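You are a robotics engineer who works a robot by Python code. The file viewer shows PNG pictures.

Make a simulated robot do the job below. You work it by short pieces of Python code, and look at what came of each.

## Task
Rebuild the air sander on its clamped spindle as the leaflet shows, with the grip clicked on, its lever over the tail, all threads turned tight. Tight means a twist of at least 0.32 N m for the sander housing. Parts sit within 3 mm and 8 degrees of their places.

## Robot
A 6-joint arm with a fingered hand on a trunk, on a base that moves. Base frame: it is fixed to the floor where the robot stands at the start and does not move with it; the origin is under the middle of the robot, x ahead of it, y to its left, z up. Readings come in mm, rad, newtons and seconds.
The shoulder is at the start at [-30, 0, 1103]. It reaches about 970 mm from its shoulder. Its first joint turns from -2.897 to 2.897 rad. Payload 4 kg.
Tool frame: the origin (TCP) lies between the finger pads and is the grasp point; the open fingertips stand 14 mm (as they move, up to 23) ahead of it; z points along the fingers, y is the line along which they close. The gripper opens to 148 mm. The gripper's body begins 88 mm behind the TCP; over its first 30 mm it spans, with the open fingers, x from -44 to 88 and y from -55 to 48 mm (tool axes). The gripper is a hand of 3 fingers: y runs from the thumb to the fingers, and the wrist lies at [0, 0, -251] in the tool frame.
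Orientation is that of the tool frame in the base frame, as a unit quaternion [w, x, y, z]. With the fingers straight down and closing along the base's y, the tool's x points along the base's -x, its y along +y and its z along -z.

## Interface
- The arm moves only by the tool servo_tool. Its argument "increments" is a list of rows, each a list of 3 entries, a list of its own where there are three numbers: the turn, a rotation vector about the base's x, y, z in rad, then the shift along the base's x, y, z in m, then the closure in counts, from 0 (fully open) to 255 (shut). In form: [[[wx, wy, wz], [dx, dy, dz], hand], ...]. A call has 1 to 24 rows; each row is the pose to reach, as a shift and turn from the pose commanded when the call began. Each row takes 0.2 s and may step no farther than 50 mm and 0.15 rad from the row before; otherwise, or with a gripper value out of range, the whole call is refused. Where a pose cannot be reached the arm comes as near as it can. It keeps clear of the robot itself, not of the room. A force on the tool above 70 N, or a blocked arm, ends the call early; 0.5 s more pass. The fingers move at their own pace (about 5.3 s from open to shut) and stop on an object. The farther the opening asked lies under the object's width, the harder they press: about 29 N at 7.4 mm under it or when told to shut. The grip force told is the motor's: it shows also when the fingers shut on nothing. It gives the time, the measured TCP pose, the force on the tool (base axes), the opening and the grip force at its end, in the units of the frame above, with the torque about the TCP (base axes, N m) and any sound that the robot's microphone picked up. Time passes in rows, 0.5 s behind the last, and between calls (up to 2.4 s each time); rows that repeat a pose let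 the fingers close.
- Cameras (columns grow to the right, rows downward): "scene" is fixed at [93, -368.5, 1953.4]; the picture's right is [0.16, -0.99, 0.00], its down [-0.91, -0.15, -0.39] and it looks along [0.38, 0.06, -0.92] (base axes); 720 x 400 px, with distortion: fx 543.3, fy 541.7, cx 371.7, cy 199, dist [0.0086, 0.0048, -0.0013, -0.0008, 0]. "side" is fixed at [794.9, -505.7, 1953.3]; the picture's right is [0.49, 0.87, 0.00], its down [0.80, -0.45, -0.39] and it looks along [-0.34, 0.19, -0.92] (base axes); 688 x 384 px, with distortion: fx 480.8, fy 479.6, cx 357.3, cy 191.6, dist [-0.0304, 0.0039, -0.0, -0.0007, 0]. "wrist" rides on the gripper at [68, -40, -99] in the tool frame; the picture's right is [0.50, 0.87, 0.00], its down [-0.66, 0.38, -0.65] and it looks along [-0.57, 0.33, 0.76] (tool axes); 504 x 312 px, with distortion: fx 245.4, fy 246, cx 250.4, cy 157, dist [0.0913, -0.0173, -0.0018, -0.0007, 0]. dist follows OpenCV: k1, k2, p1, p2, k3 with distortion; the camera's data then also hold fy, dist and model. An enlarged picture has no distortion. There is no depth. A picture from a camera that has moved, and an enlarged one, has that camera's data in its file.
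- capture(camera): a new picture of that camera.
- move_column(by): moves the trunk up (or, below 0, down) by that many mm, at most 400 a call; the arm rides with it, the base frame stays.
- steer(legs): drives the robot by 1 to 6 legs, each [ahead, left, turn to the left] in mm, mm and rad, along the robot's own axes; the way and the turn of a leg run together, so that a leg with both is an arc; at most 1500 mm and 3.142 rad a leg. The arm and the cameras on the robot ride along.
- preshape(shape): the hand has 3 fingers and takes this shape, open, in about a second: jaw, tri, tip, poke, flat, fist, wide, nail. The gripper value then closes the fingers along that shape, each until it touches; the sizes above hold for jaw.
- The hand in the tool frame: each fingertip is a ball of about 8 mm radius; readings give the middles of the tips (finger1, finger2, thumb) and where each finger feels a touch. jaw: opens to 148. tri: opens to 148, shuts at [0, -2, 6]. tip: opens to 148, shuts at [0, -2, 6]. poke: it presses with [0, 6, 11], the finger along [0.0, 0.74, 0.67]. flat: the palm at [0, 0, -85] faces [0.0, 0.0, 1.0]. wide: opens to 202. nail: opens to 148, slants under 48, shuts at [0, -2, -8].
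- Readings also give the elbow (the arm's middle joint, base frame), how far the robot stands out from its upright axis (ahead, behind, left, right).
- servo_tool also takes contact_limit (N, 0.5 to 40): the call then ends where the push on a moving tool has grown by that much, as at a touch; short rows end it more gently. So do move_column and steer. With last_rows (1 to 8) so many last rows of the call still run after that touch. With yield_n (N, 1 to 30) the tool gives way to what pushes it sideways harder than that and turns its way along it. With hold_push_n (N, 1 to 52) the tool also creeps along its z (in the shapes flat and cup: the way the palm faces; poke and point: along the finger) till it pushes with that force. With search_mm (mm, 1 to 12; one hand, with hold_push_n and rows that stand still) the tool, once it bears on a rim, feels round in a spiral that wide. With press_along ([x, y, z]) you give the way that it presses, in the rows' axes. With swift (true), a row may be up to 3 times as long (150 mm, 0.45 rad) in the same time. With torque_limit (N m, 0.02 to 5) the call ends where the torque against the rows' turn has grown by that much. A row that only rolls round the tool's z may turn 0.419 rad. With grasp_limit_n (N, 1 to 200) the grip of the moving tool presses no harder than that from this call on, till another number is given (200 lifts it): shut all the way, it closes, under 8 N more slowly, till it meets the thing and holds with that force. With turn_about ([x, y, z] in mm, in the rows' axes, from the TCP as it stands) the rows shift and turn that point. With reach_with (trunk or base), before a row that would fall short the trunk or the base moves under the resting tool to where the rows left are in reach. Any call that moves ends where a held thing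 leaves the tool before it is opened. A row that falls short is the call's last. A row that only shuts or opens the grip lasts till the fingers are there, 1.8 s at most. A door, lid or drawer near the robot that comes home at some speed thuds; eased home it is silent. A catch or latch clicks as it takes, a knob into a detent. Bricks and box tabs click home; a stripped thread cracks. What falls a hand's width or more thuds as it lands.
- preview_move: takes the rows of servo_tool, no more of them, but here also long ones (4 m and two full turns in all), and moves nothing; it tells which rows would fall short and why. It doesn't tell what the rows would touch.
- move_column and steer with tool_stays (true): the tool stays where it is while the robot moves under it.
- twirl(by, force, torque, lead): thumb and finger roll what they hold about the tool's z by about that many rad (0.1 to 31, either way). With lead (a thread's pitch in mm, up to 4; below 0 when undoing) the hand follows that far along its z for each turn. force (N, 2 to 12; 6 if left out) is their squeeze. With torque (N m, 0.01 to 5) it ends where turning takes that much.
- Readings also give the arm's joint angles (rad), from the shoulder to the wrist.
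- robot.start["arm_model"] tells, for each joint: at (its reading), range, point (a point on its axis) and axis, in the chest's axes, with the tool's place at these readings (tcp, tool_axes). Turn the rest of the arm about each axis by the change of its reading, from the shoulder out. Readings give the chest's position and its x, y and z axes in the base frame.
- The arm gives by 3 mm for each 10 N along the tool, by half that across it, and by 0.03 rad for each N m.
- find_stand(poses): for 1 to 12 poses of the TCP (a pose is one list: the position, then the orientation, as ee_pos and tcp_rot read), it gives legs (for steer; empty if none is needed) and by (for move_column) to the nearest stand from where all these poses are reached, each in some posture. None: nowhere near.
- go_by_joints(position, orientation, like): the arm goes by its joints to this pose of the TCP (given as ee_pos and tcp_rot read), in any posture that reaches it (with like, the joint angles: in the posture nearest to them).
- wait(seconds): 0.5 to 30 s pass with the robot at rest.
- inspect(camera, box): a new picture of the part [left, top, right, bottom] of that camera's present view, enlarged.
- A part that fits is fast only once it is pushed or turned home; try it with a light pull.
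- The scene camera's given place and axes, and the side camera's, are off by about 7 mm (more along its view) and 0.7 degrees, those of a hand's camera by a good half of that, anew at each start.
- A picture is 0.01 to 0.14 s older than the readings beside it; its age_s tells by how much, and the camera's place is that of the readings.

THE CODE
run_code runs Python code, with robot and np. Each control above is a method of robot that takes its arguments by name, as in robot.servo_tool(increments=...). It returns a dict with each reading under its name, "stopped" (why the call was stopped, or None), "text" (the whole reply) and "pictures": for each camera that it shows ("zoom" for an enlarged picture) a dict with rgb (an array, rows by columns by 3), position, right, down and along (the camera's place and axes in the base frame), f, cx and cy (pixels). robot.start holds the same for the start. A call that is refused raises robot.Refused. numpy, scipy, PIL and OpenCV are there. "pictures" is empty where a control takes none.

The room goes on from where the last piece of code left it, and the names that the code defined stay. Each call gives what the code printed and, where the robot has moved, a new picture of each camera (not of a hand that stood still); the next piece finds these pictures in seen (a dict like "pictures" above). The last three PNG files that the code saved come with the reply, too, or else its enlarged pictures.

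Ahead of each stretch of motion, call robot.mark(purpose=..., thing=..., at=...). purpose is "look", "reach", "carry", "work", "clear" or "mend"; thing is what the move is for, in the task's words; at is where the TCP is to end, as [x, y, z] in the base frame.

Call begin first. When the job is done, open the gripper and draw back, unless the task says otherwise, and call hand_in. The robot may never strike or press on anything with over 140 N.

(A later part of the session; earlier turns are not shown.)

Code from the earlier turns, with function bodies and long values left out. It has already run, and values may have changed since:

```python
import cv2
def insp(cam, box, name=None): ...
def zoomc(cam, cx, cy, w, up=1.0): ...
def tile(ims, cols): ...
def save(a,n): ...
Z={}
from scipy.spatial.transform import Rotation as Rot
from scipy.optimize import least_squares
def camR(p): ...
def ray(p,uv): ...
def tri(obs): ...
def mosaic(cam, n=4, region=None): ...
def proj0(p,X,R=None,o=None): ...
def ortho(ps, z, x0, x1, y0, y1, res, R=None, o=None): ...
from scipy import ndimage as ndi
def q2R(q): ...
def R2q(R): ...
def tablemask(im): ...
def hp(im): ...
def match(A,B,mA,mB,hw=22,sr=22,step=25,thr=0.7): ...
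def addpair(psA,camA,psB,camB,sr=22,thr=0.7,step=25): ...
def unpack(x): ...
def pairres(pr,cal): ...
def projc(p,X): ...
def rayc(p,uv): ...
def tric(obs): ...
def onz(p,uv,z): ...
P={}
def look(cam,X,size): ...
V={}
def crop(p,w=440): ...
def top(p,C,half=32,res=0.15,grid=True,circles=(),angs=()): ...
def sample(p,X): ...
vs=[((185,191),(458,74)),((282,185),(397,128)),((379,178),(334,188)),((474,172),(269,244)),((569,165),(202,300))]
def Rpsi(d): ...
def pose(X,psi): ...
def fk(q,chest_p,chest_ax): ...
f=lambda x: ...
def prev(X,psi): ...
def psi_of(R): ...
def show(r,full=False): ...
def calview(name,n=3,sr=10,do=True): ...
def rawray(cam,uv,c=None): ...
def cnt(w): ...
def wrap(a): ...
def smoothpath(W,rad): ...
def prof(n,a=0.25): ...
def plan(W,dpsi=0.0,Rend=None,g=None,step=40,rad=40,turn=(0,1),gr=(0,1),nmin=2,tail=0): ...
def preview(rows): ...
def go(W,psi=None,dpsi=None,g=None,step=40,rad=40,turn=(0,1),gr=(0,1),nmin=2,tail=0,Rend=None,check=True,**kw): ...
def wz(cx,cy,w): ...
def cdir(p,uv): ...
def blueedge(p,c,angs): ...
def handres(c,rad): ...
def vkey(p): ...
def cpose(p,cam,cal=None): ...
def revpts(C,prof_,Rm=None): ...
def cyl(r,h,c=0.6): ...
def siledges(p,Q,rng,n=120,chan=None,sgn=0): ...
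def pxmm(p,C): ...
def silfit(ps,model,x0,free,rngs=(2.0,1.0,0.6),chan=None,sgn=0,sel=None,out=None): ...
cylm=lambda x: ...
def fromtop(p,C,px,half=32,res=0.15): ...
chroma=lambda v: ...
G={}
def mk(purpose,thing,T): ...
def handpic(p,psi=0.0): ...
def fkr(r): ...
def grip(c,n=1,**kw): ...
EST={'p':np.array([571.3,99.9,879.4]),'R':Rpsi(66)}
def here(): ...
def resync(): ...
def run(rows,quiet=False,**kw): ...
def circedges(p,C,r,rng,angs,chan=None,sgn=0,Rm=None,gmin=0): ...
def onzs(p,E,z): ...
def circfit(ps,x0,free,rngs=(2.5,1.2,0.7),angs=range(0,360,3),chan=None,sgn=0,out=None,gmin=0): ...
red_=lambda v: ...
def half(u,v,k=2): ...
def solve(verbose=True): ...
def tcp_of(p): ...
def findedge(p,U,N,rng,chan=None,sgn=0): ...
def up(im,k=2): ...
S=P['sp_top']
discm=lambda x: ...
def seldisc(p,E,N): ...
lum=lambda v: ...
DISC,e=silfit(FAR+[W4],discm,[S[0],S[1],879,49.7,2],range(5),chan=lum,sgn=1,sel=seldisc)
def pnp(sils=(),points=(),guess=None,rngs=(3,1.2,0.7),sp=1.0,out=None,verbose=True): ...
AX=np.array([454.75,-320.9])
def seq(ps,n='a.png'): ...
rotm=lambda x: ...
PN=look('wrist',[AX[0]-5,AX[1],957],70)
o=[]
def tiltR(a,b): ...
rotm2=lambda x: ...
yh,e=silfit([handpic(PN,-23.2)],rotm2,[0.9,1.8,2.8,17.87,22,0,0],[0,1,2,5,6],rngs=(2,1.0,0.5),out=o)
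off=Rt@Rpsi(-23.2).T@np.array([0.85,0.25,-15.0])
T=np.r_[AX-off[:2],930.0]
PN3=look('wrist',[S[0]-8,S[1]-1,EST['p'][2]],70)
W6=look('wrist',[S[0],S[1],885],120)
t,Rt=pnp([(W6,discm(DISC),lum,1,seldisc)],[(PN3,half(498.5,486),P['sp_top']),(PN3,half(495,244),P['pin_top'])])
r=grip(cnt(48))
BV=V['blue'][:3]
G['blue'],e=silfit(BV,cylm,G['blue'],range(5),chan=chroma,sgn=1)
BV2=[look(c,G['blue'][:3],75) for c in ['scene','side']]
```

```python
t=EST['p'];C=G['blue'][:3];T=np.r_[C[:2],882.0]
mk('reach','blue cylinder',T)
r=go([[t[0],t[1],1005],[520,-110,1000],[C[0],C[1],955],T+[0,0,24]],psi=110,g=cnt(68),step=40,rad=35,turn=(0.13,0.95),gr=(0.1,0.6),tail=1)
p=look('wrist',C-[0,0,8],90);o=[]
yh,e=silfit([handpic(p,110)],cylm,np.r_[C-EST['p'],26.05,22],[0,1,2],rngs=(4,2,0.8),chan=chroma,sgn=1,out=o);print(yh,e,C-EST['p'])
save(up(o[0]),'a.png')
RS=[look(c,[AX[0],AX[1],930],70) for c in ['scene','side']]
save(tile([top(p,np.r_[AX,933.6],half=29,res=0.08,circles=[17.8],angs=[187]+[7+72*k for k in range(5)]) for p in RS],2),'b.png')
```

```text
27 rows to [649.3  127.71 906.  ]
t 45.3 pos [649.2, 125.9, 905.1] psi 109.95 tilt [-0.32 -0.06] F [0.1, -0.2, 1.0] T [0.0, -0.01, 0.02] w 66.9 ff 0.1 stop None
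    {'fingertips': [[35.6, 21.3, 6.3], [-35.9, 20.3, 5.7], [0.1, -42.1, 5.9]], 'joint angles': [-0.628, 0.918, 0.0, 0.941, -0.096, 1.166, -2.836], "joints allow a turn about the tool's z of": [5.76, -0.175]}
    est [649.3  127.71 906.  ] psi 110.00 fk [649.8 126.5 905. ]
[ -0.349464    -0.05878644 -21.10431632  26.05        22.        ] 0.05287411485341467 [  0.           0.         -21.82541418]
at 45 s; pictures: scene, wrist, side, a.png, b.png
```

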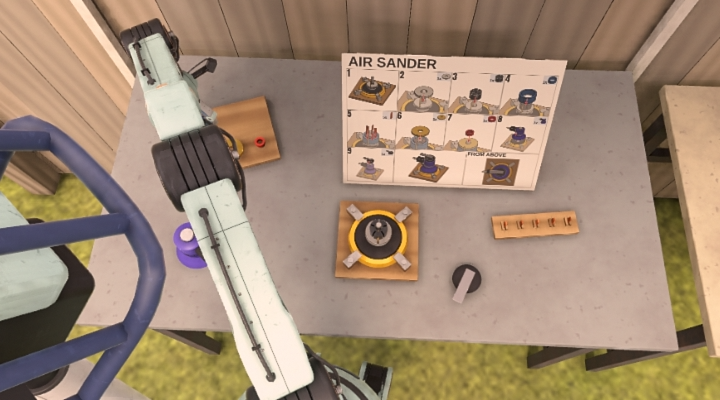

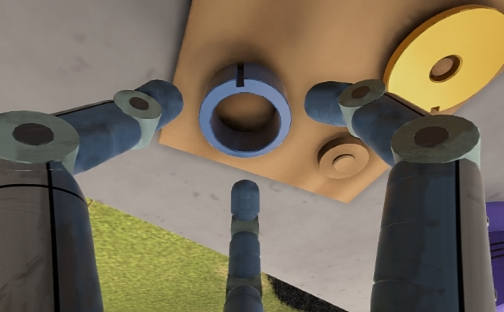

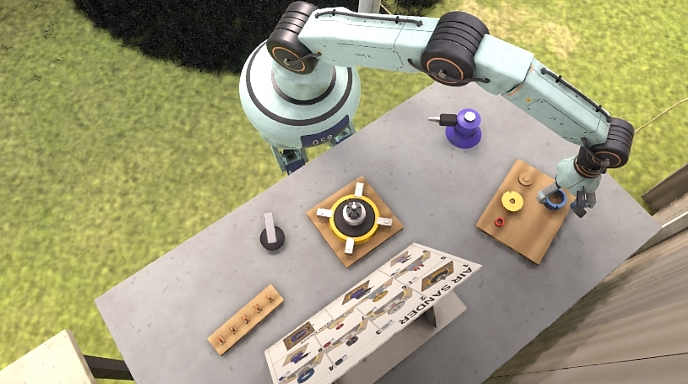

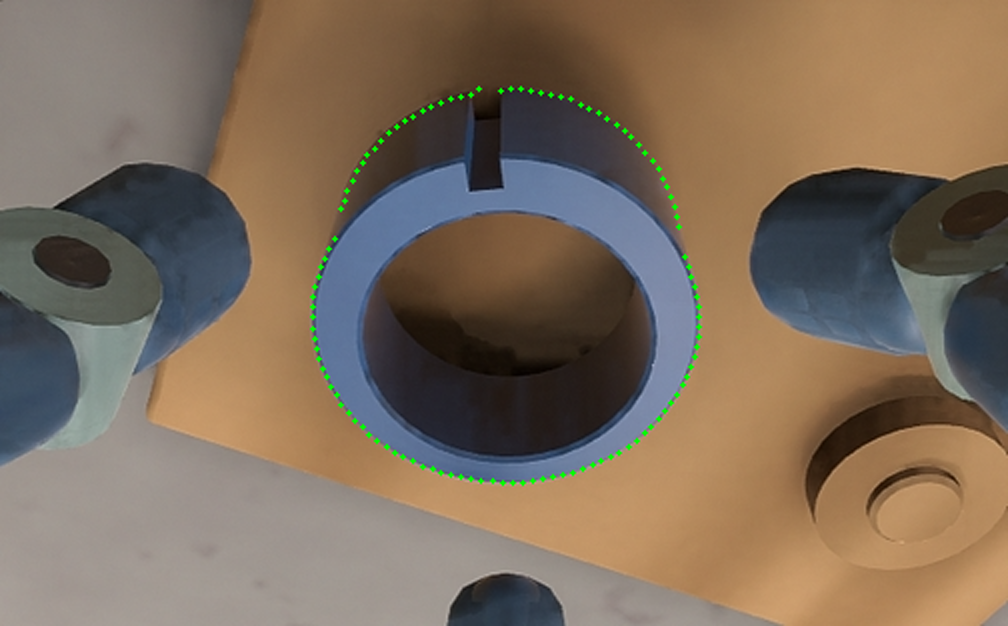

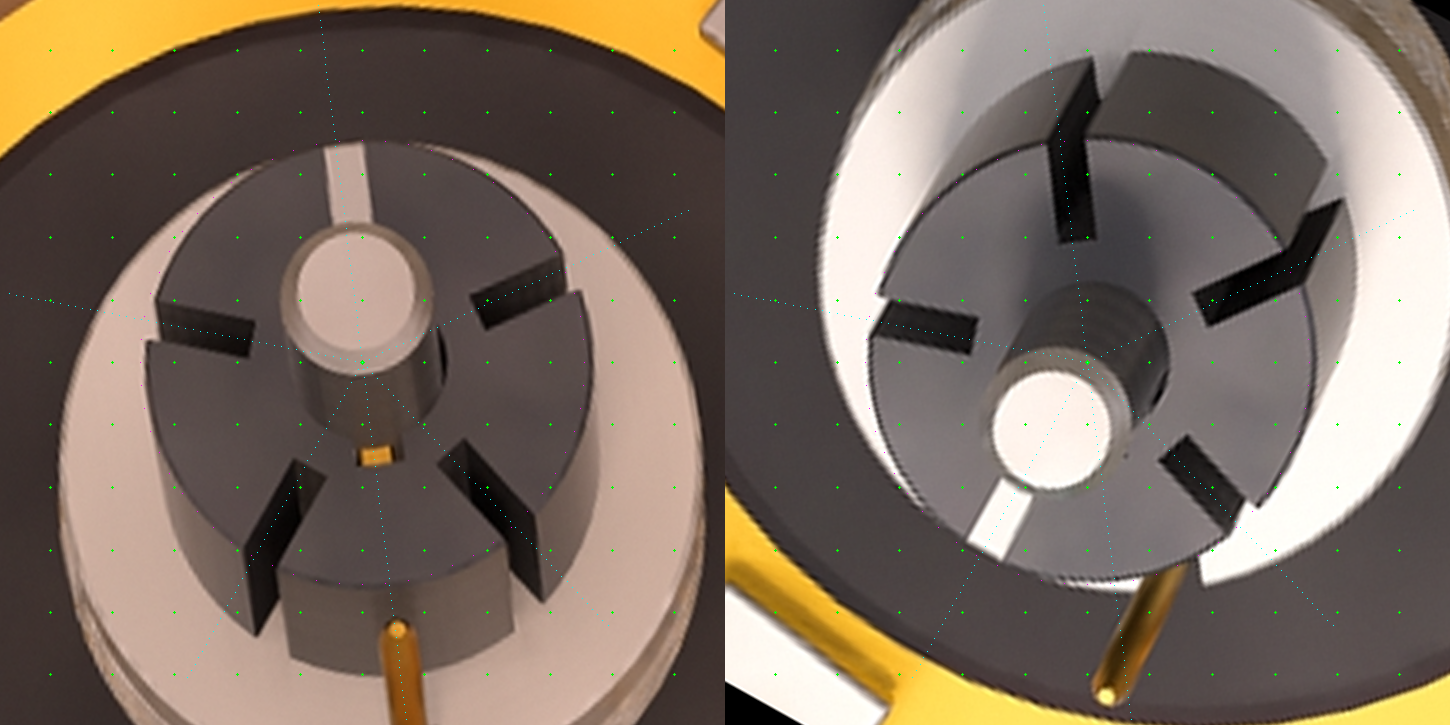

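```python
EST['p']=G['blue'][:3]-yh[:3]
T=np.r_[G['blue'][:2],882.0]
mk('reach','blue cylinder',T)
r=go(T,g=cnt(62),step=12)
r=grip(255,2,grasp_limit_n=14)
assert len(r.get('touch',[]))==3 and 43<r['grip_width']<54
t=EST['p'];T=np.r_[AX-[1.2,1.8],965]
mk('carry','blue cylinder',T)
r=go([[t[0]-3,t[1]-2,960],[520,-120,1010],[T[0],T[1],1012],T],psi=-29.3,step=40,rad=40,turn=(0.05,0.93),tail=2)
PN=look('wrist',[AX[0]-5,AX[1],953],80);W6=look('wrist',[S[0],S[1],890],120);o=[]
cylm2=lambda x:revpts(x[:3],cyl(x[3],x[4],0.6),tiltR(x[5],x[6]))
yh,e=silfit([handpic(PN,-29.3)],cylm2,[0.9,1.0,2.2,26.05,22,0,0],[0,1,2,5,6],rngs=(2,1.0,0.5),out=o);print(yh,e)
save(up(PN['rgb']),'a.png');save(tile([o[0],top(handpic(PN,-29.3),yh[:3],half=29,res=0.08,circles=[25.4],angs=[187])],2),'b.png')
```

```text
2 rows to [649.3  127.71 882.  ]
t 46.2 pos [650.0, 126.9, 881.3] psi 109.95 tilt [-0.25  0.04] F [0.1, -0.1, 0.8] T [0.01, -0.03, -0.01] w 58.4 ff 0.0 stop None
    {'fingertips': [[30.9, 18.2, 4.8], [-31.2, 18.0, 5.3], [-0.1, -37.1, 5.5]], 'joint angles': [-0.625, 0.948, 0.0, 0.953, -0.096, 1.124, -2.834], "joints allow a turn about the tool's z of": [5.76, -0.175]}
    est [649.3  127.71 882.  ] psi 110.00 fk [649.3 126.7 880.8]
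t 47.4 pos [650.1, 126.8, 881.0] psi 109.95 tilt [-0.25  0.04] F [0.2, 0.2, 0.3] T [-0.02, 0.02, -0.02] w 47.4 ff 14.2 stop None
    {'mean force': [0.04, -0.11, 0.21], 'fingertips': [[27.3, 16.2, 6.4], [-28.0, 16.4, 4.9], [0.2, -30.6, 4.9]], 'touch': [[22.2, 13.6, 5.9], [-23.0, 13.2, 4.6], [-0.7, -26.2, 6.0]], 'joint angles': [-0.625, 0.948, 0.0, 0.955, -0.096, 1.124, -2.834], "joints allow a turn about the tool's z of": [5.76, -0.175]}
27 rows to [ 453.55 -322.7   965.  ]
t 53.5 pos [452.7, -323.9, 965.4] psi -29.07 tilt [ 0.28 -0.31] F [0.1, 0.4, -0.9] T [-0.03, 0.0, -0.06] w 48.0 ff 13.7 stop None
    {'mean force': [-0.14, 0.01, -0.99], 'fingertips': [[27.6, 15.4, 5.5], [-26.8, 15.8, 4.4], [0.2, -30.6, 4.9]], 'touch': [[23.2, 12.2, 5.7], [-21.9, 13.7, 4.5], [-0.1, -25.3, 5.5]], 'joint angles': [0.185, 0.061, 0.0, 2.257, 0.038, 0.67, -1.283], "joints allow a turn about the tool's z of": [4.189, -1.745]}
    est [ 453.55 -322.7   965.  ] psi -29.30 fk [ 453.  -324.7  964. ]
[-0.1191972   0.3110382   3.37324991 26.05       22.         -0.89984718
  0.14771423] 0.03349979997796969
at 54 s; pictures: scene, wrist, side, a.png, b.png
```

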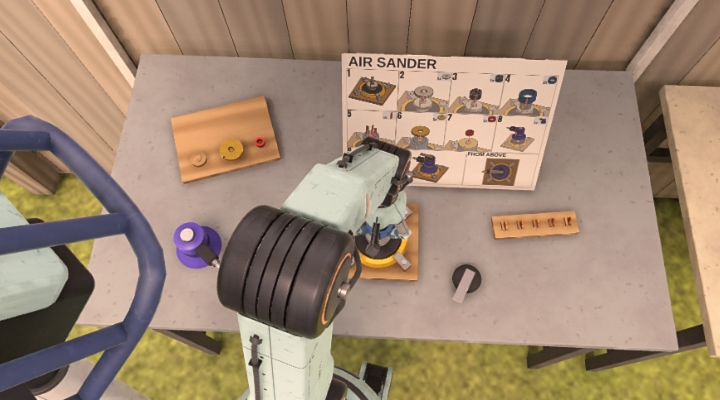

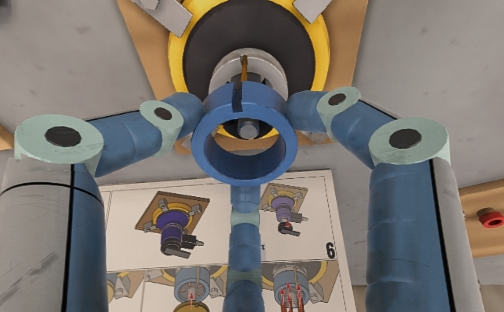

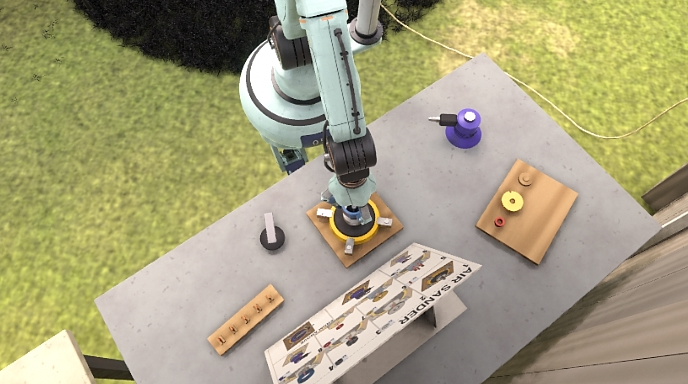

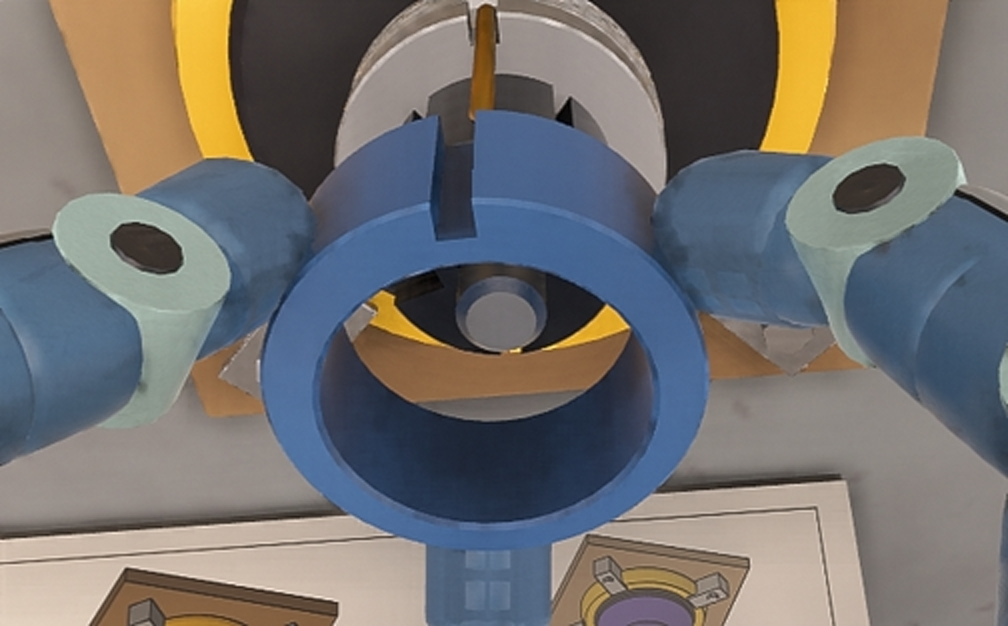

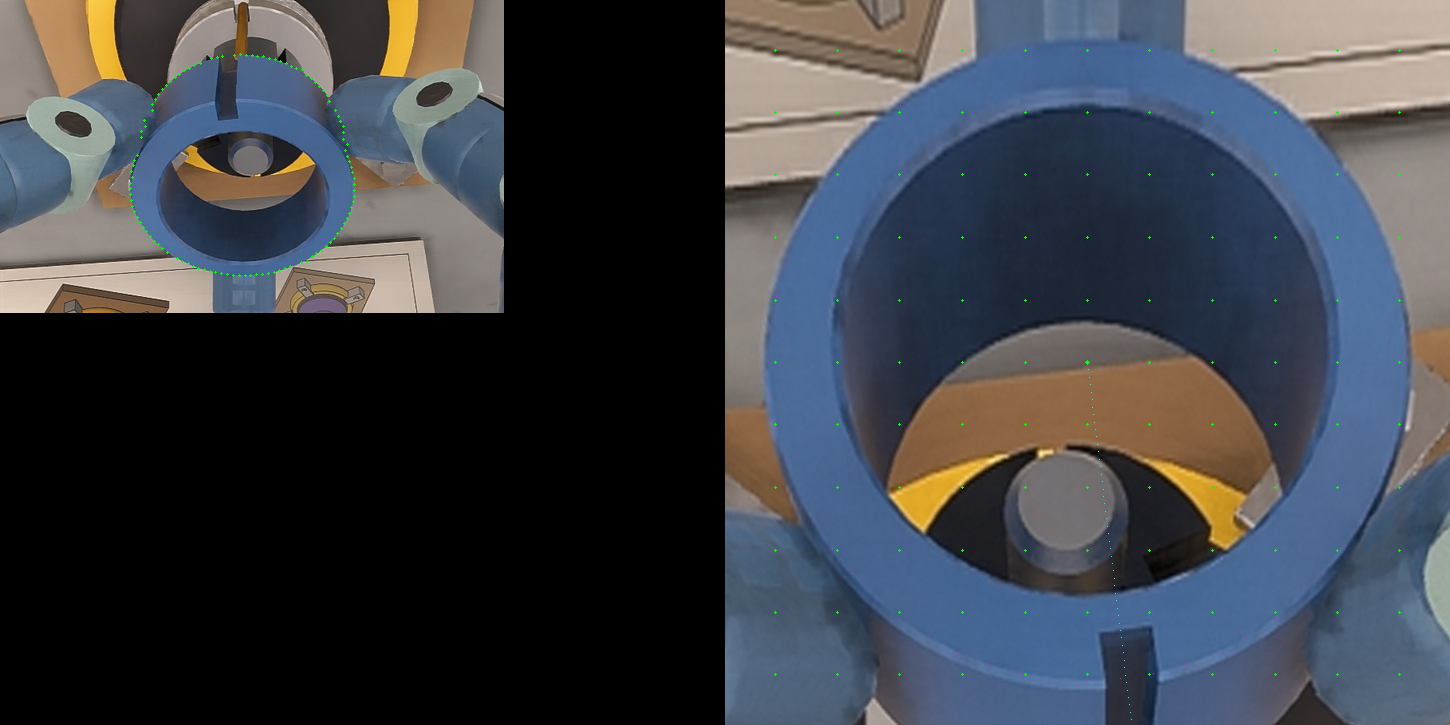

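```python
t,Rt=pnp([(W6,discm(DISC),lum,1,seldisc)],[(PN,half(501,320.5),P['sp_top'])])
off=Rt@Rpsi(-29.3).T@np.array([0.15,0.26,-14.0]);print(off)
EST['p']=t.copy()
T=np.r_[AX+[-0.1,-0.1]-off[:2],929.3];print(T-t)
assert np.linalg.norm((T-t)[:2])<4
mk('carry','blue cylinder',T)
r=go([[T[0],T[1],t[2]-1.5],T],psi=-30.6,step=4,rad=1,turn=(0,0.1),tail=2,contact_limit=6)
PN3=look('wrist',[S[0]-8,S[1]-1,EST['p'][2]],75);seq([PN3])
```

```text
pnp tcp [ 453.06 -322.99  965.03] psi -29.05 tilt [ 0.18 -0.24] nu [0.02 0.03 0.02] [0.21 0.91 0.28] res [(76, 0.04), (2, 0.04)]
[  0.19354281   0.20311496 -14.00040662]
[  1.40040141   1.78765134 -35.73147507]
15 rows to [ 454.46 -321.2   929.3 ]
t 56.7 pos [454.6, -322.8, 931.2] psi -30.27 tilt [ 0.24 -0.42] F [0.2, 0.2, 1.7] T [0.02, 0.01, -0.02] w 47.8 ff 14.0 stop None
    {'mean force': [0.01, 0.05, 2.9], 'fingertips': [[27.0, 16.0, 5.6], [-26.8, 15.8, 4.4], [0.2, -30.6, 4.9]], 'touch': [[22.6, 12.0, 6.4], [-23.0, 12.6, 5.3], [0.7, -25.6, 4.5]], 'joint angles': [0.176, 0.14, 0.0, 2.281, 0.044, 0.569, -1.26], "joints allow a turn about the tool's z of": [4.189, -1.745]}
    est [ 454.46 -321.2   929.3 ] psi -30.60 fk [ 454.1 -322.4  929.8]
at 57 s; pictures: scene, wrist, side, a.png
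```

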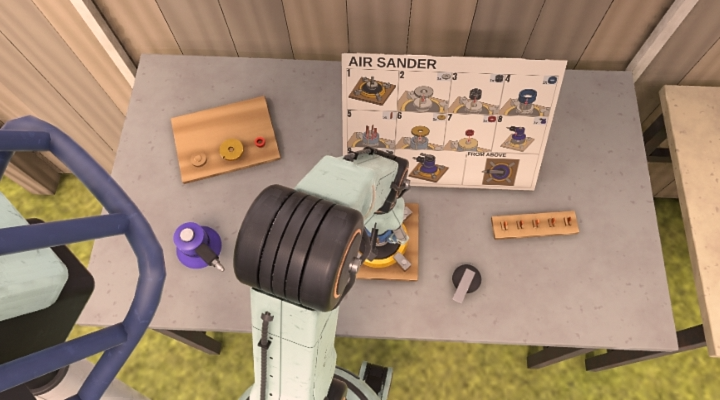

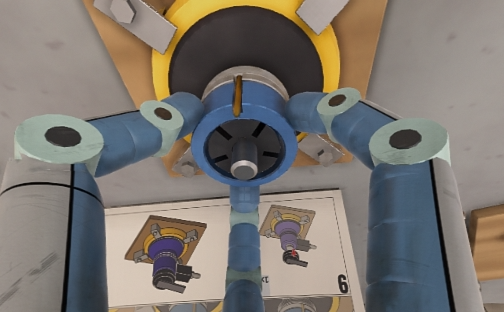

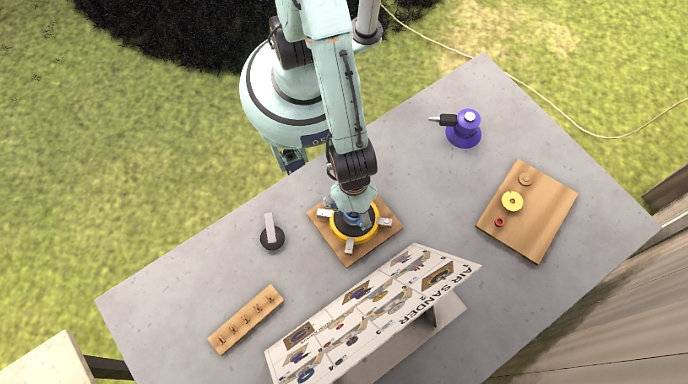

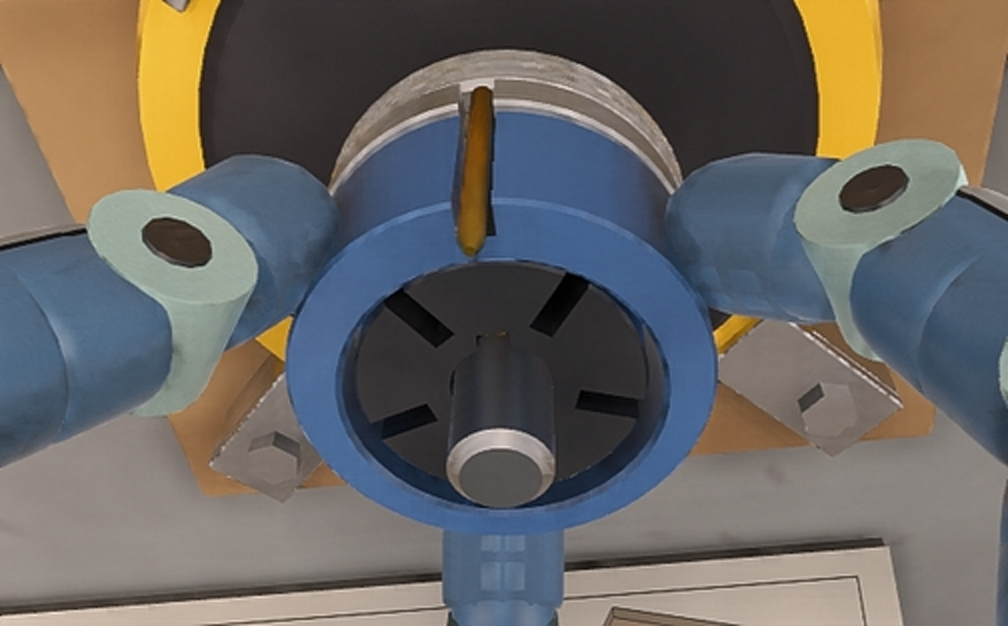

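```python
mk('clear','blue cylinder',EST['p'])
r=grip(cnt(62))
W6=look('wrist',[S[0],S[1],885],120);PN4=look('wrist',[S[0]-4,S[1]-1,936],56)
save(up(PN4['rgb']),'a.png')
def boxpts(C,az,L,Wd,H,ta=0,tb=0):
    Q=np.array([[i*L/2,j*Wd/2,-k*H] for i in(-1,1) for j in(-1,1) for k in (0,1)])
    return Q@(Rot.from_euler('z',az,degrees=True).as_matrix()@tiltR(ta,tb)).T+C
def vsel(p,E,N):
    im=p['rgb'].astype(float);g=lambda U:np.stack([ndi.map_coordinates(im[...,c],[U[:,1],U[:,0]],order=1,mode='nearest') for c in range(3)],-1)
    a=g(E+3*N);b=g(E-3*N)
    return (b[:,1]/(b[:,0]+1)<0.56)&(a[:,1]/(a[:,0]+1)>0.56)
vch=lambda v:v[...,1]/(v[...,0]+5)*300
vanem=lambda x:boxpts(x[:3],*x[3:])
o=[];VP=[]
for i,(a,b) in enumerate(vs):
    X,e=tric([(Z['sc_va'],a),(Z['si_va'],b)]);X[2]=883.7
    x,e=silfit(V['v%d'%i],vanem,np.r_[X,13.4,7.3,2.4,13.0,0,0],[0,1,2,3,4,5],rngs=(1.2,0.6,0.4),chan=vch,sgn=1,sel=vsel,out=o);print(x.round(2),round(e,3));VP.append(x)
save(tile([crop(o[3*i+j],300) for j in range(3) for i in range(5)],5),'b.png')
VP=np.array(VP);d=VP[4]-VP[0];print(np.degrees(np.arctan2(d[1],d[0]))+90,np.linalg.norm(d[:2])/4)
```

```text
t 57.7 pos [454.5, -322.7, 929.2] psi -30.27 tilt [ 0.24 -0.42] F [-0.3, 0.1, 1.2] T [-0.01, -0.02, -0.02] w 63.0 ff 0.0 stop None
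    {'mean force': [-0.02, -0.1, 1.5], 'fingertips': [[34.2, 19.6, 6.6], [-34.2, 18.6, 5.9], [0.2, -39.0, 6.6]], 'joint angles': [0.176, 0.141, 0.0, 2.281, 0.042, 0.567, -1.258], "joints allow a turn about the tool's z of": [4.189, -1.745]}
[ 525.99 -579.28  883.58    8.49    7.95    3.04   13.      0.      0.  ] 0.055
[ 533.63 -612.19  884.27   18.33    7.81    1.78   13.      0.      0.  ] 0.021
[ 542.74 -645.36  883.4    14.1     7.01    2.64   13.      0.      0.  ] 0.044
[ 550.75 -678.37  883.22   14.18    7.19    2.63   13.      0.      0.  ] 0.032
[ 558.49 -711.57  881.6    19.72    6.95    3.32   13.      0.      0.  ] 0.083
13.799083814469611 34.05661732125046
at 58 s; pictures: scene, wrist, side, a.png, b.png
```

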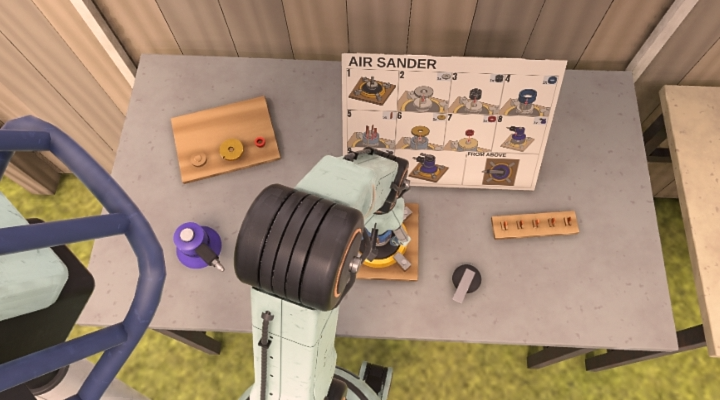

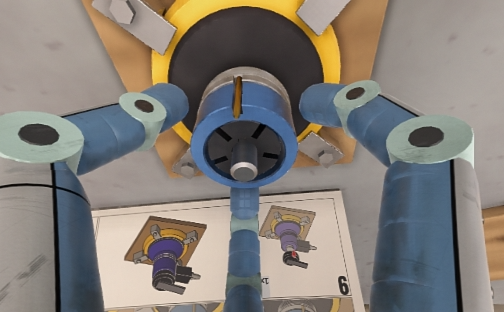

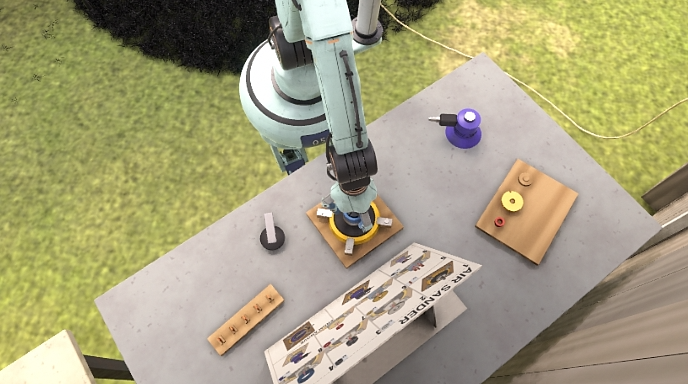

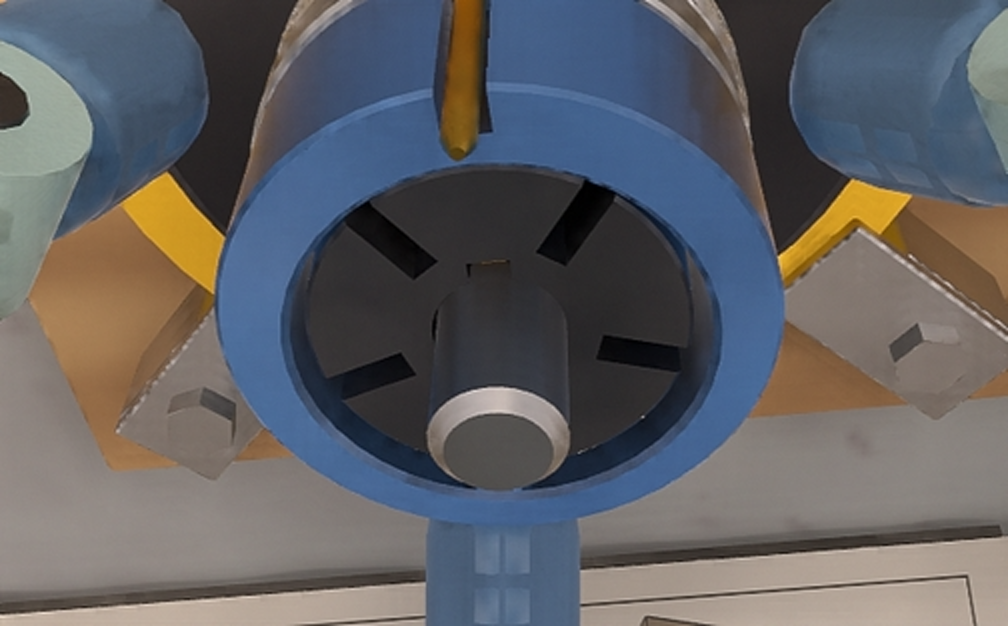

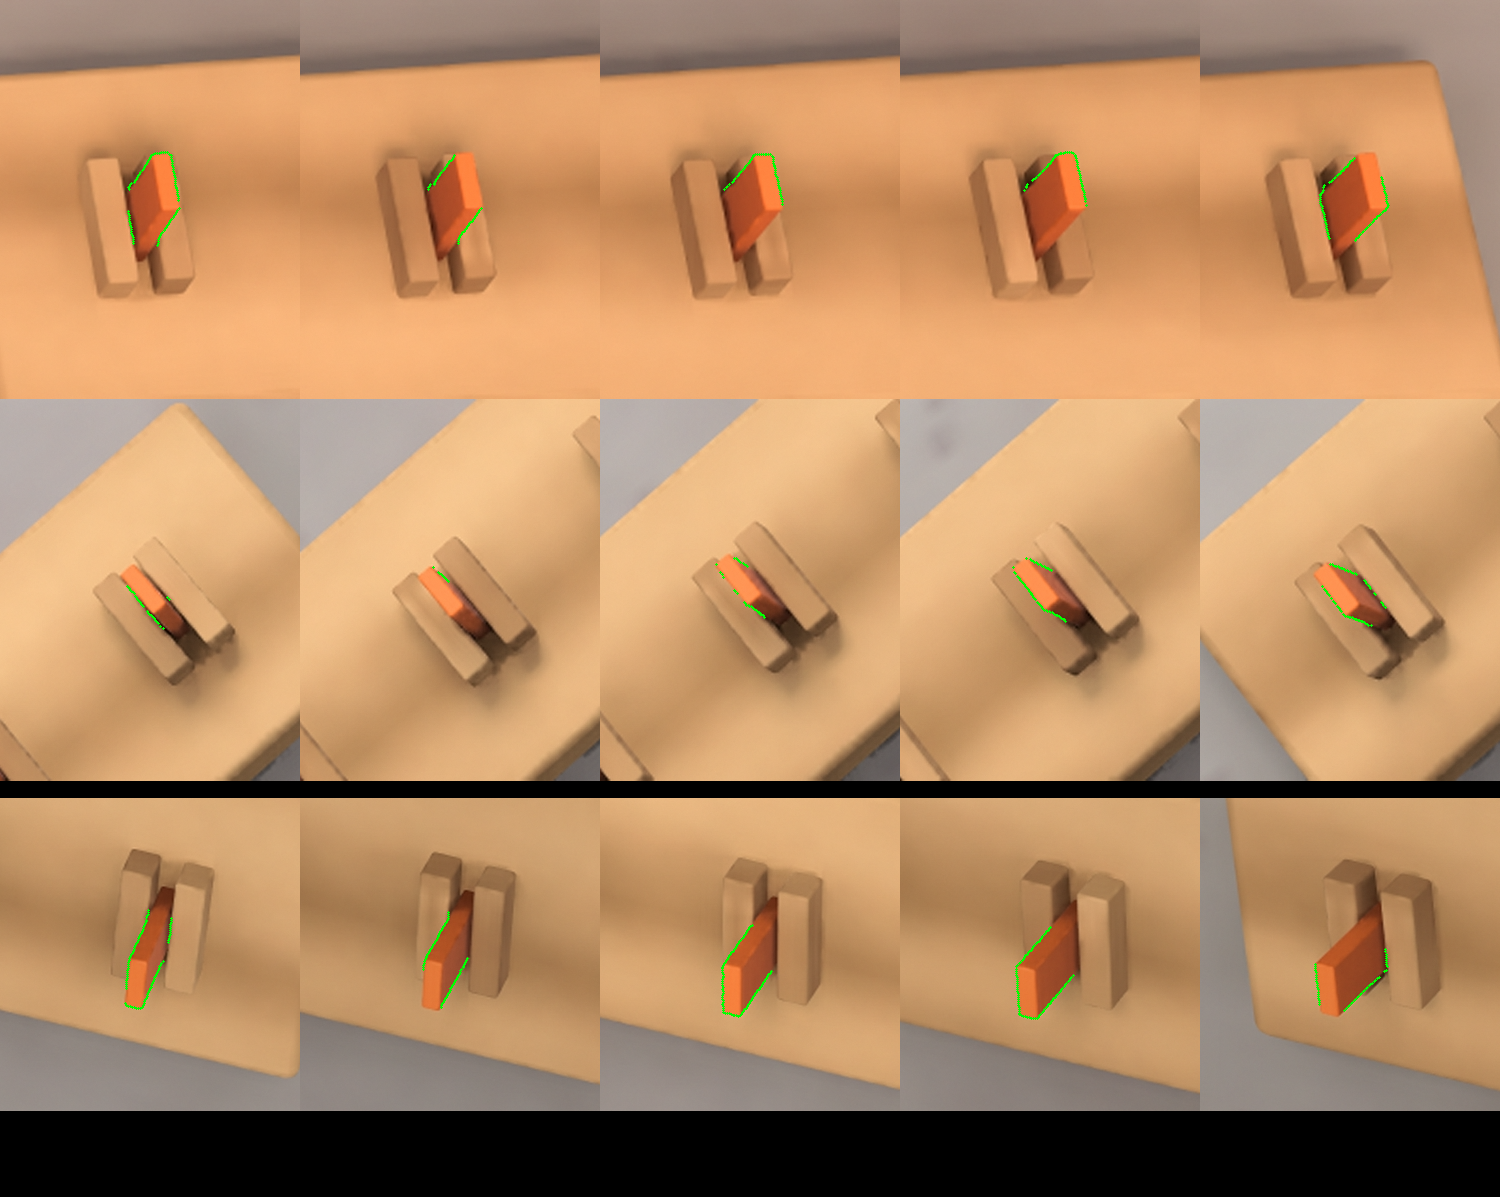

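```python
t,Rt=pnp([(W6,discm(DISC),lum,1,seldisc)],[(PN4,half(498.5,452),P['sp_top']),(PN4,half(458,154),P['pin_top'])])
EST['p']=t.copy()
cs=[(415,277),(436,261),(537,251),(562,264),(604,336),(597,359),(403,353),(415,374)]
def slotcorners(x):
    Q=[]
    for k in range(5):
        a=np.radians(x[3]+72*k);u=np.array([np.cos(a),np.sin(a),0]);v=np.array([-u[1],u[0],0])
        Q+=[x[:3]+x[4]*u-x[5]/2*v,x[:3]+x[4]*u+x[5]/2*v]
    return np.array(Q)
Cc=np.r_[AX,933.6]
obs=[(PN4,half(*c)) for c in cs]+[(RS[0],fromtop(RS[0],Cc,c,29,0.08)) for c in [(256,321),(249,358),(469,297),(486,331),(465,438),(437,464),(326,476),(294,458)]]+[(RS[1],fromtop(RS[1],Cc,(c[0]-725,c[1]),29,0.08)) for c in [(1059,243),(1097,239),(1193,294),(1210,328),(1186,435),(1158,461),(979,318),(972,355)]]
def f(x):
    Q=slotcorners(x);r=[]
    for p,uv in obs:
        d=(projc(p,Q)-uv)/pxmm(p,x[:3]);r.append(d[np.linalg.norm(d,axis=1).argmin()])
    return np.concatenate(r)
s_=least_squares(f,[454.85,-321.35,933.5,7,9.7,3.0]);ROT=s_.x;print(ROT.round(2),s_.fun.round(2))
y,e=silfit([PN4],cylm,np.r_[AX,933.6,26.05,22],[0,1,2],rngs=(1.5,0.8,0.5));print('cyl',y,e)
VP=[]
for i in range(5):
    X=np.array([542.74,-645.36,883.4])+(i-2)*np.array([8.1,-33.03,0])
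    x,e=silfit(V['v%d'%i],vanem,np.r_[X,13.8,7.2,2.55,13.0,0,0],[0,1,2],rngs=(1.0,0.8,0.6),chan=vch,sgn=1,sel=vsel);print(x.round(2),round(e,3));VP.append(x)
VP=np.array(VP)
print('wall top',tric([(V['v0'][0],(97+210,284)),(V['v0'][2],(183+102,882-798))]))
```

```text
pnp tcp [ 454.64 -321.28  930.17] psi -30.24 tilt [ 0.2  -0.18] nu [-0.03  0.04  0.01] [ 1.08  0.04 -0.5 ] res [(73, 0.03), (2, 0.02), (2, 0.05)]
[ 454.85 -321.31  933.67    6.64    9.57    2.93] [-0.27 -0.01 -0.07 -0.18 -0.19 -0.1   0.15 -0.08 -0.2  -0.27 -0.23 -0.23
 -0.39 -0.22 -0.15 -0.2  -0.17 -0.18 -0.17 -0.27 -0.03 -0.23 -0.15 -0.31
 -0.24 -0.19 -0.14 -0.27 -0.09 -0.19 -0.09 -0.19 -0.13 -0.05 -0.   -0.1
 -0.03 -0.03  0.12 -0.05 -0.1  -0.09 -0.13  0.03 -0.02 -0.12  0.04 -0.06]
cyl [ 454.92531497 -321.09238829  934.96871871   26.05         22.        ] 0.036170896019389956
[ 525.72 -579.27  884.68   13.8     7.2     2.55   13.      0.      0.  ] 0.067
[ 534.64 -612.37  883.53   13.8     7.2     2.55   13.      0.      0.  ] 0.098
[ 542.66 -645.37  883.46   13.8     7.2     2.55   13.      0.      0.  ] 0.085
[ 550.71 -678.4   883.33   13.8     7.2     2.55   13.      0.      0.  ] 0.076
[ 558.73 -711.37  883.35   13.8     7.2     2.55   13.      0.      0.  ] 0.075
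wall top (array([ 520.5859365 , -577.50928392,  859.85690387]), array([1.81936639, 1.81936639]))
at 58 s; pictures: none, as the robot has not moved
```

```python
VP[0,:3]=[526.6,-579.35,883.45];VP[:,2]=883.45
def uaz(a): return np.array([np.cos(np.radians(a)),np.sin(np.radians(a)),0])
t=EST['p'];T=VP[0,:3]-5.3*uaz(13.8)+[0,0,3.0]
mk('reach','vane 1',T)
r=go([[t[0],t[1],1000],[T[0]-8,T[1]+30,975],T+[0,0,30],T+[0,0,15]],psi=-76.2,g=cnt(24),step=35,rad=35,turn=(0.2,0.9),gr=(0.35,0.85),tail=2)
p=look('wrist',VP[0,:3]-[0,0,8],45);V['v0'].append(p);o=[]
h=handpic(p,-76.2)
x,e=silfit([h],vanem,np.r_[VP[0,:3]-EST['p'],13.8,7.2,2.55,13.0,0,0],[0,1],rngs=(2.0,1.0,0.6),chan=vch,sgn=1,sel=vsel,out=o);print(x.round(2),round(e,3),VP[0,:3]-EST['p'])
save(tile([up(p['rgb']),o[0]],2),'a.png')
RS2=[look(c,[AX[0],AX[1],925],75) for c in ['scene','side']]
bl=lambda v:(v[...,0]-v[...,2])/(v.sum(-1)+10)*500
y,e=silfit(RS2,cylm,np.r_[AX,933.6,26.15,22],[0,1,2],rngs=(1.5,0.8,0.5),chan=bl,sgn=1);print('cyl',y,e)
save(tile([top(p,np.r_[AX,933.6],half=29,res=0.08,circles=[17.8,25.4],angs=[187]+[7+72*k for k in range(5)]) for p in RS2],2),'b.png')
```

```text
16 rows to [ 521.45 -580.61  901.45]
t 61.1 pos [521.8, -582.4, 901.3] psi -76.10 tilt [ 0.02 -0.16] F [0.3, 0.5, -0.7] T [-0.02, -0.01, -0.01] w 23.7 ff 0.0 stop None
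    {'mean force': [0.17, 0.36, -0.45], 'fingertips': [[17.3, 10.0, 5.9], [-17.3, 8.5, 6.3], [-0.2, -19.0, 5.6]], 'joint angles': [0.658, 0.557, 0.0, 1.686, 0.131, 0.782, -0.993], "joints allow a turn about the tool's z of": [4.014, -1.92]}
    est [ 521.45 -580.61  901.45] psi -76.20 fk [ 521.8 -582.1  900.3]
[  2.79   1.56 -18.    13.8    7.2    2.55  13.     0.     0.  ] 0.04 [  5.14701168   1.26422733 -18.        ]
cyl [ 455.96837861 -321.06566903  933.55161457   26.15         22.        ] 0.11974116459407089
at 61 s; pictures: scene, wrist, side, b.png
```

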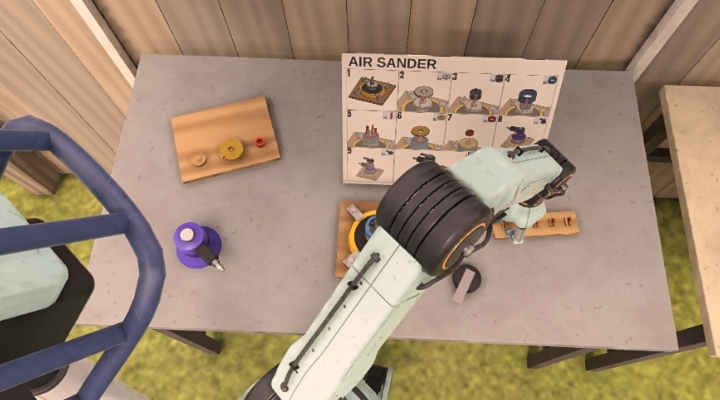

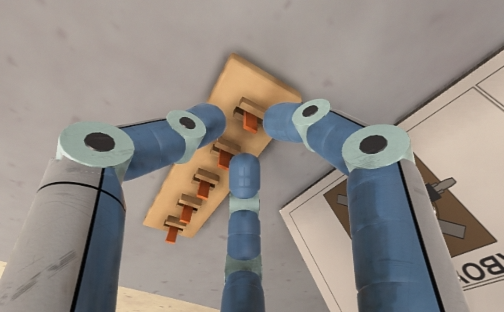

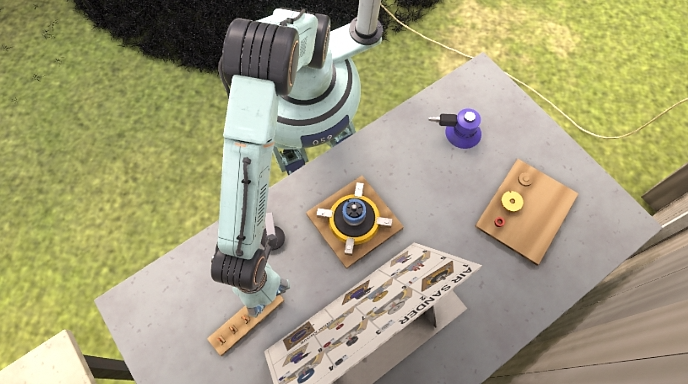

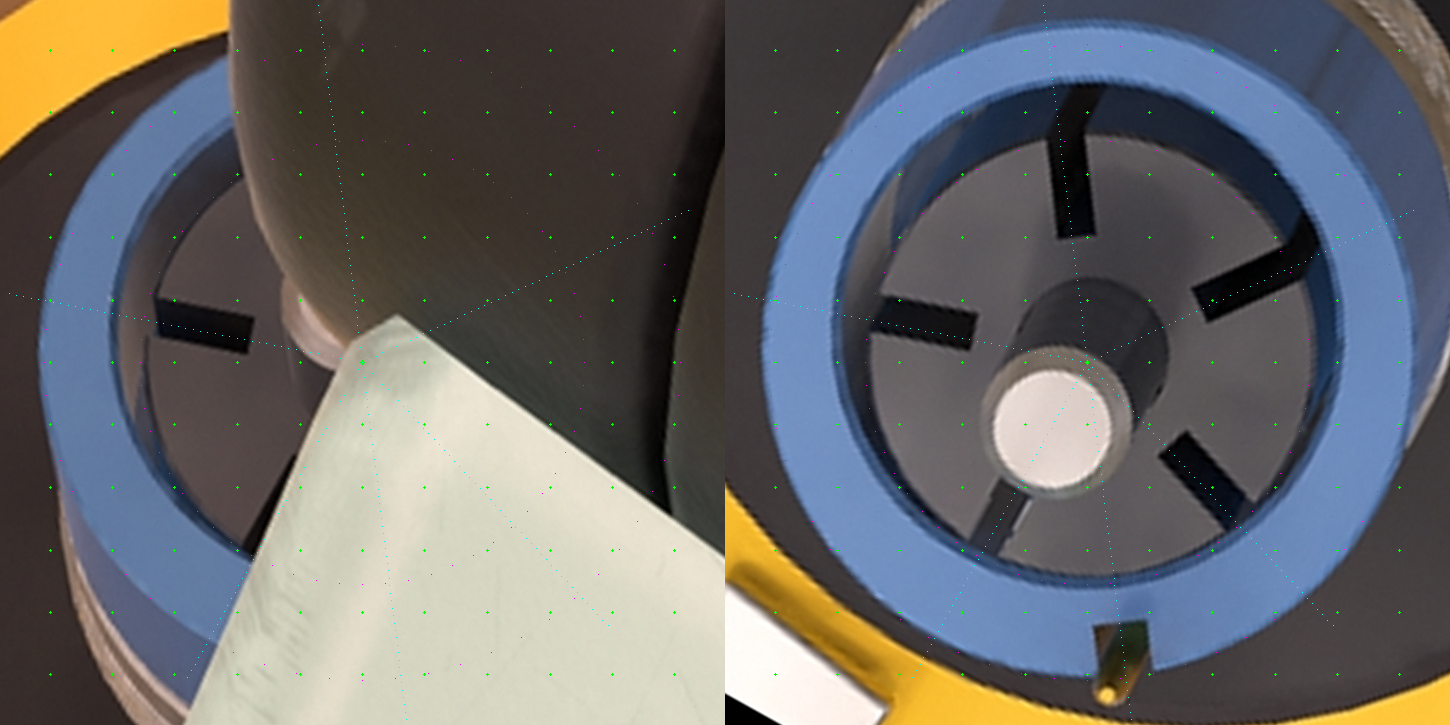

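```python
VW=[look('wrist',VP[i,:3]-[0,0,6],36) for i in range(5)]
def dots(p,Q,k=1,col=(0,255,0),im=None):
    im=(up(p['rgb'],k) if k>1 else p['rgb'].copy()) if im is None else im
    for u in projc(p,np.array(Q)).reshape(-1,2): cv2.circle(im,(int(round((u[0]+0.5)*k-0.5)),int(round((u[1]+0.5)*k-0.5))),1 if k<2 else 2,col,-1)
    return im
save(tile([dots(VW[i],vanem(np.r_[VP[i,:6],21.5,0,0])) for i in range(5)],3),'a.png')
save(up(VW[0]['rgb']),'b.png')
```

```text
at 61 s; pictures: a.png, b.png
```

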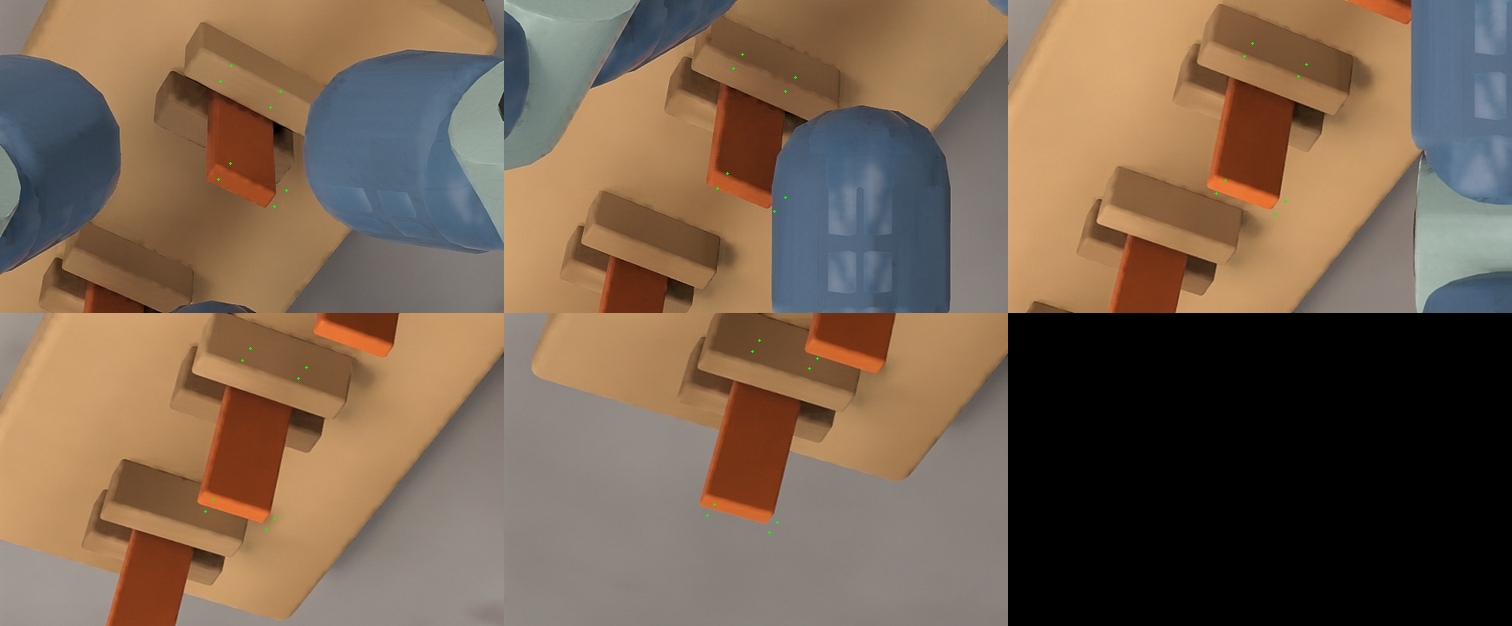

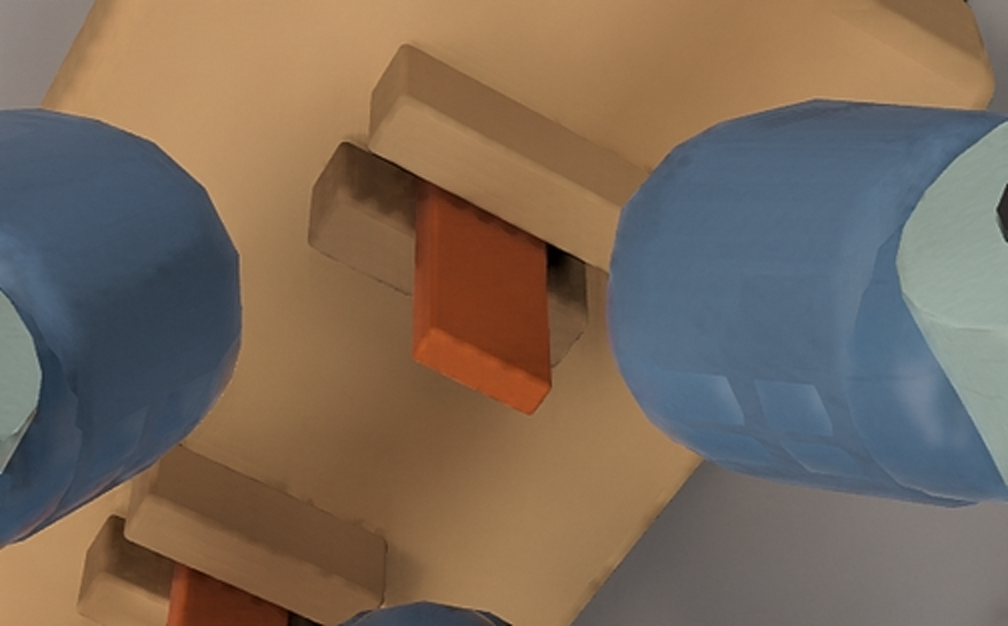

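```python
def rackpnp(VW,idx,pts_=()):
    return pnp([(VW[i],vanem(VP[i]),vch,1,vsel) for i in idx],list(pts_),rngs=(2.5,1.5,0.8,0.5))
t,Rt=rackpnp(VW,[0,2,3,4],[(VW[0],(241.5,185.5),VP[0,:3]),(VW[4],(234,196),VP[4,:3])])
def tohand(X,t,Rt): return (np.asarray(X)-t)@Rt
print('vane top in tool',tohand(VP[0,:3],t,Rt))
x,e=silfit([VW[0]],vanem,VP[0],[0,1,3,4,5],rngs=(0.8,0.5),chan=vch,sgn=1,sel=vsel);print(x.round(2),e)
EST['p']=t.copy()
T=VP[0,:3]-5.3*uaz(13.8)+[0,0,3.0];print(T-t)
assert np.linalg.norm((T-t)[:2])<4 and -18<(T-t)[2]<-12
mk('reach','vane 1',T)
r=go([T+[0,0,9],T],g=cnt(14),step=7,rad=4,tail=2)
VW=[look('wrist',VP[i,:3]-[0,0,6],36) for i in range(5)]
t,Rt=rackpnp(VW,[0,2,3,4]);print('vane top in tool',tohand(VP[0,:3],t,Rt))
save(tile([dots(VW[i],vanem(np.r_[VP[i,:6],21.5,0,0])) for i in range(5)],3),'a.png')
```

```text
pnp tcp [ 522.49 -579.94  901.64] psi -76.29 tilt [ 0.16 -0.02] nu [-0.12 -0.    0.08] [ 1.15 -0.18 -1.97] res [(114, 0.05), (123, 0.09), (103, 0.06), (81, 0.02), (2, 0.02), (2, 0.08)]
vane top in tool [-0.3800611   4.08232349 18.19945102]
[ 526.15 -578.99  883.45    2.55    8.28    2.49   13.      0.      0.  ] 0.023933207625539465
[ -1.04071451  -0.67244292 -15.18840135]
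5 rows to [ 521.45 -580.61  886.45]
t 62.2 pos [521.1, -583.0, 884.9] psi -76.10 tilt [ 0.02 -0.16] F [0.5, 0.1, 0.7] T [-0.03, -0.02, 0.02] w 12.1 ff 0.0 stop None
    {'mean force': [-0.27, 0.2, 0.24], 'fingertips': [[13.5, 7.6, 6.1], [-12.7, 7.3, 6.4], [-0.7, -15.4, 6.0]], 'joint angles': [0.658, 0.585, 0.0, 1.691, 0.136, 0.75, -1.0], "joints allow a turn about the tool's z of": [4.014, -1.92]}
    est [ 521.45 -580.61  886.45] psi -76.20 fk [ 520.9 -583.2  884.1]
pnp tcp [ 522.   -581.02  885.6 ] psi -76.11 tilt [ 0.22 -0.05] nu [-0.09  0.05 -0.01] [ 1.26 -1.05 -0.18] res [(106, 0.08), (120, 0.04), (77, 0.05), (80, 0.02)]
vane top in tool [0.5251577  4.85491688 2.16745572]
at 62 s; pictures: scene, wrist, side, a.png
```

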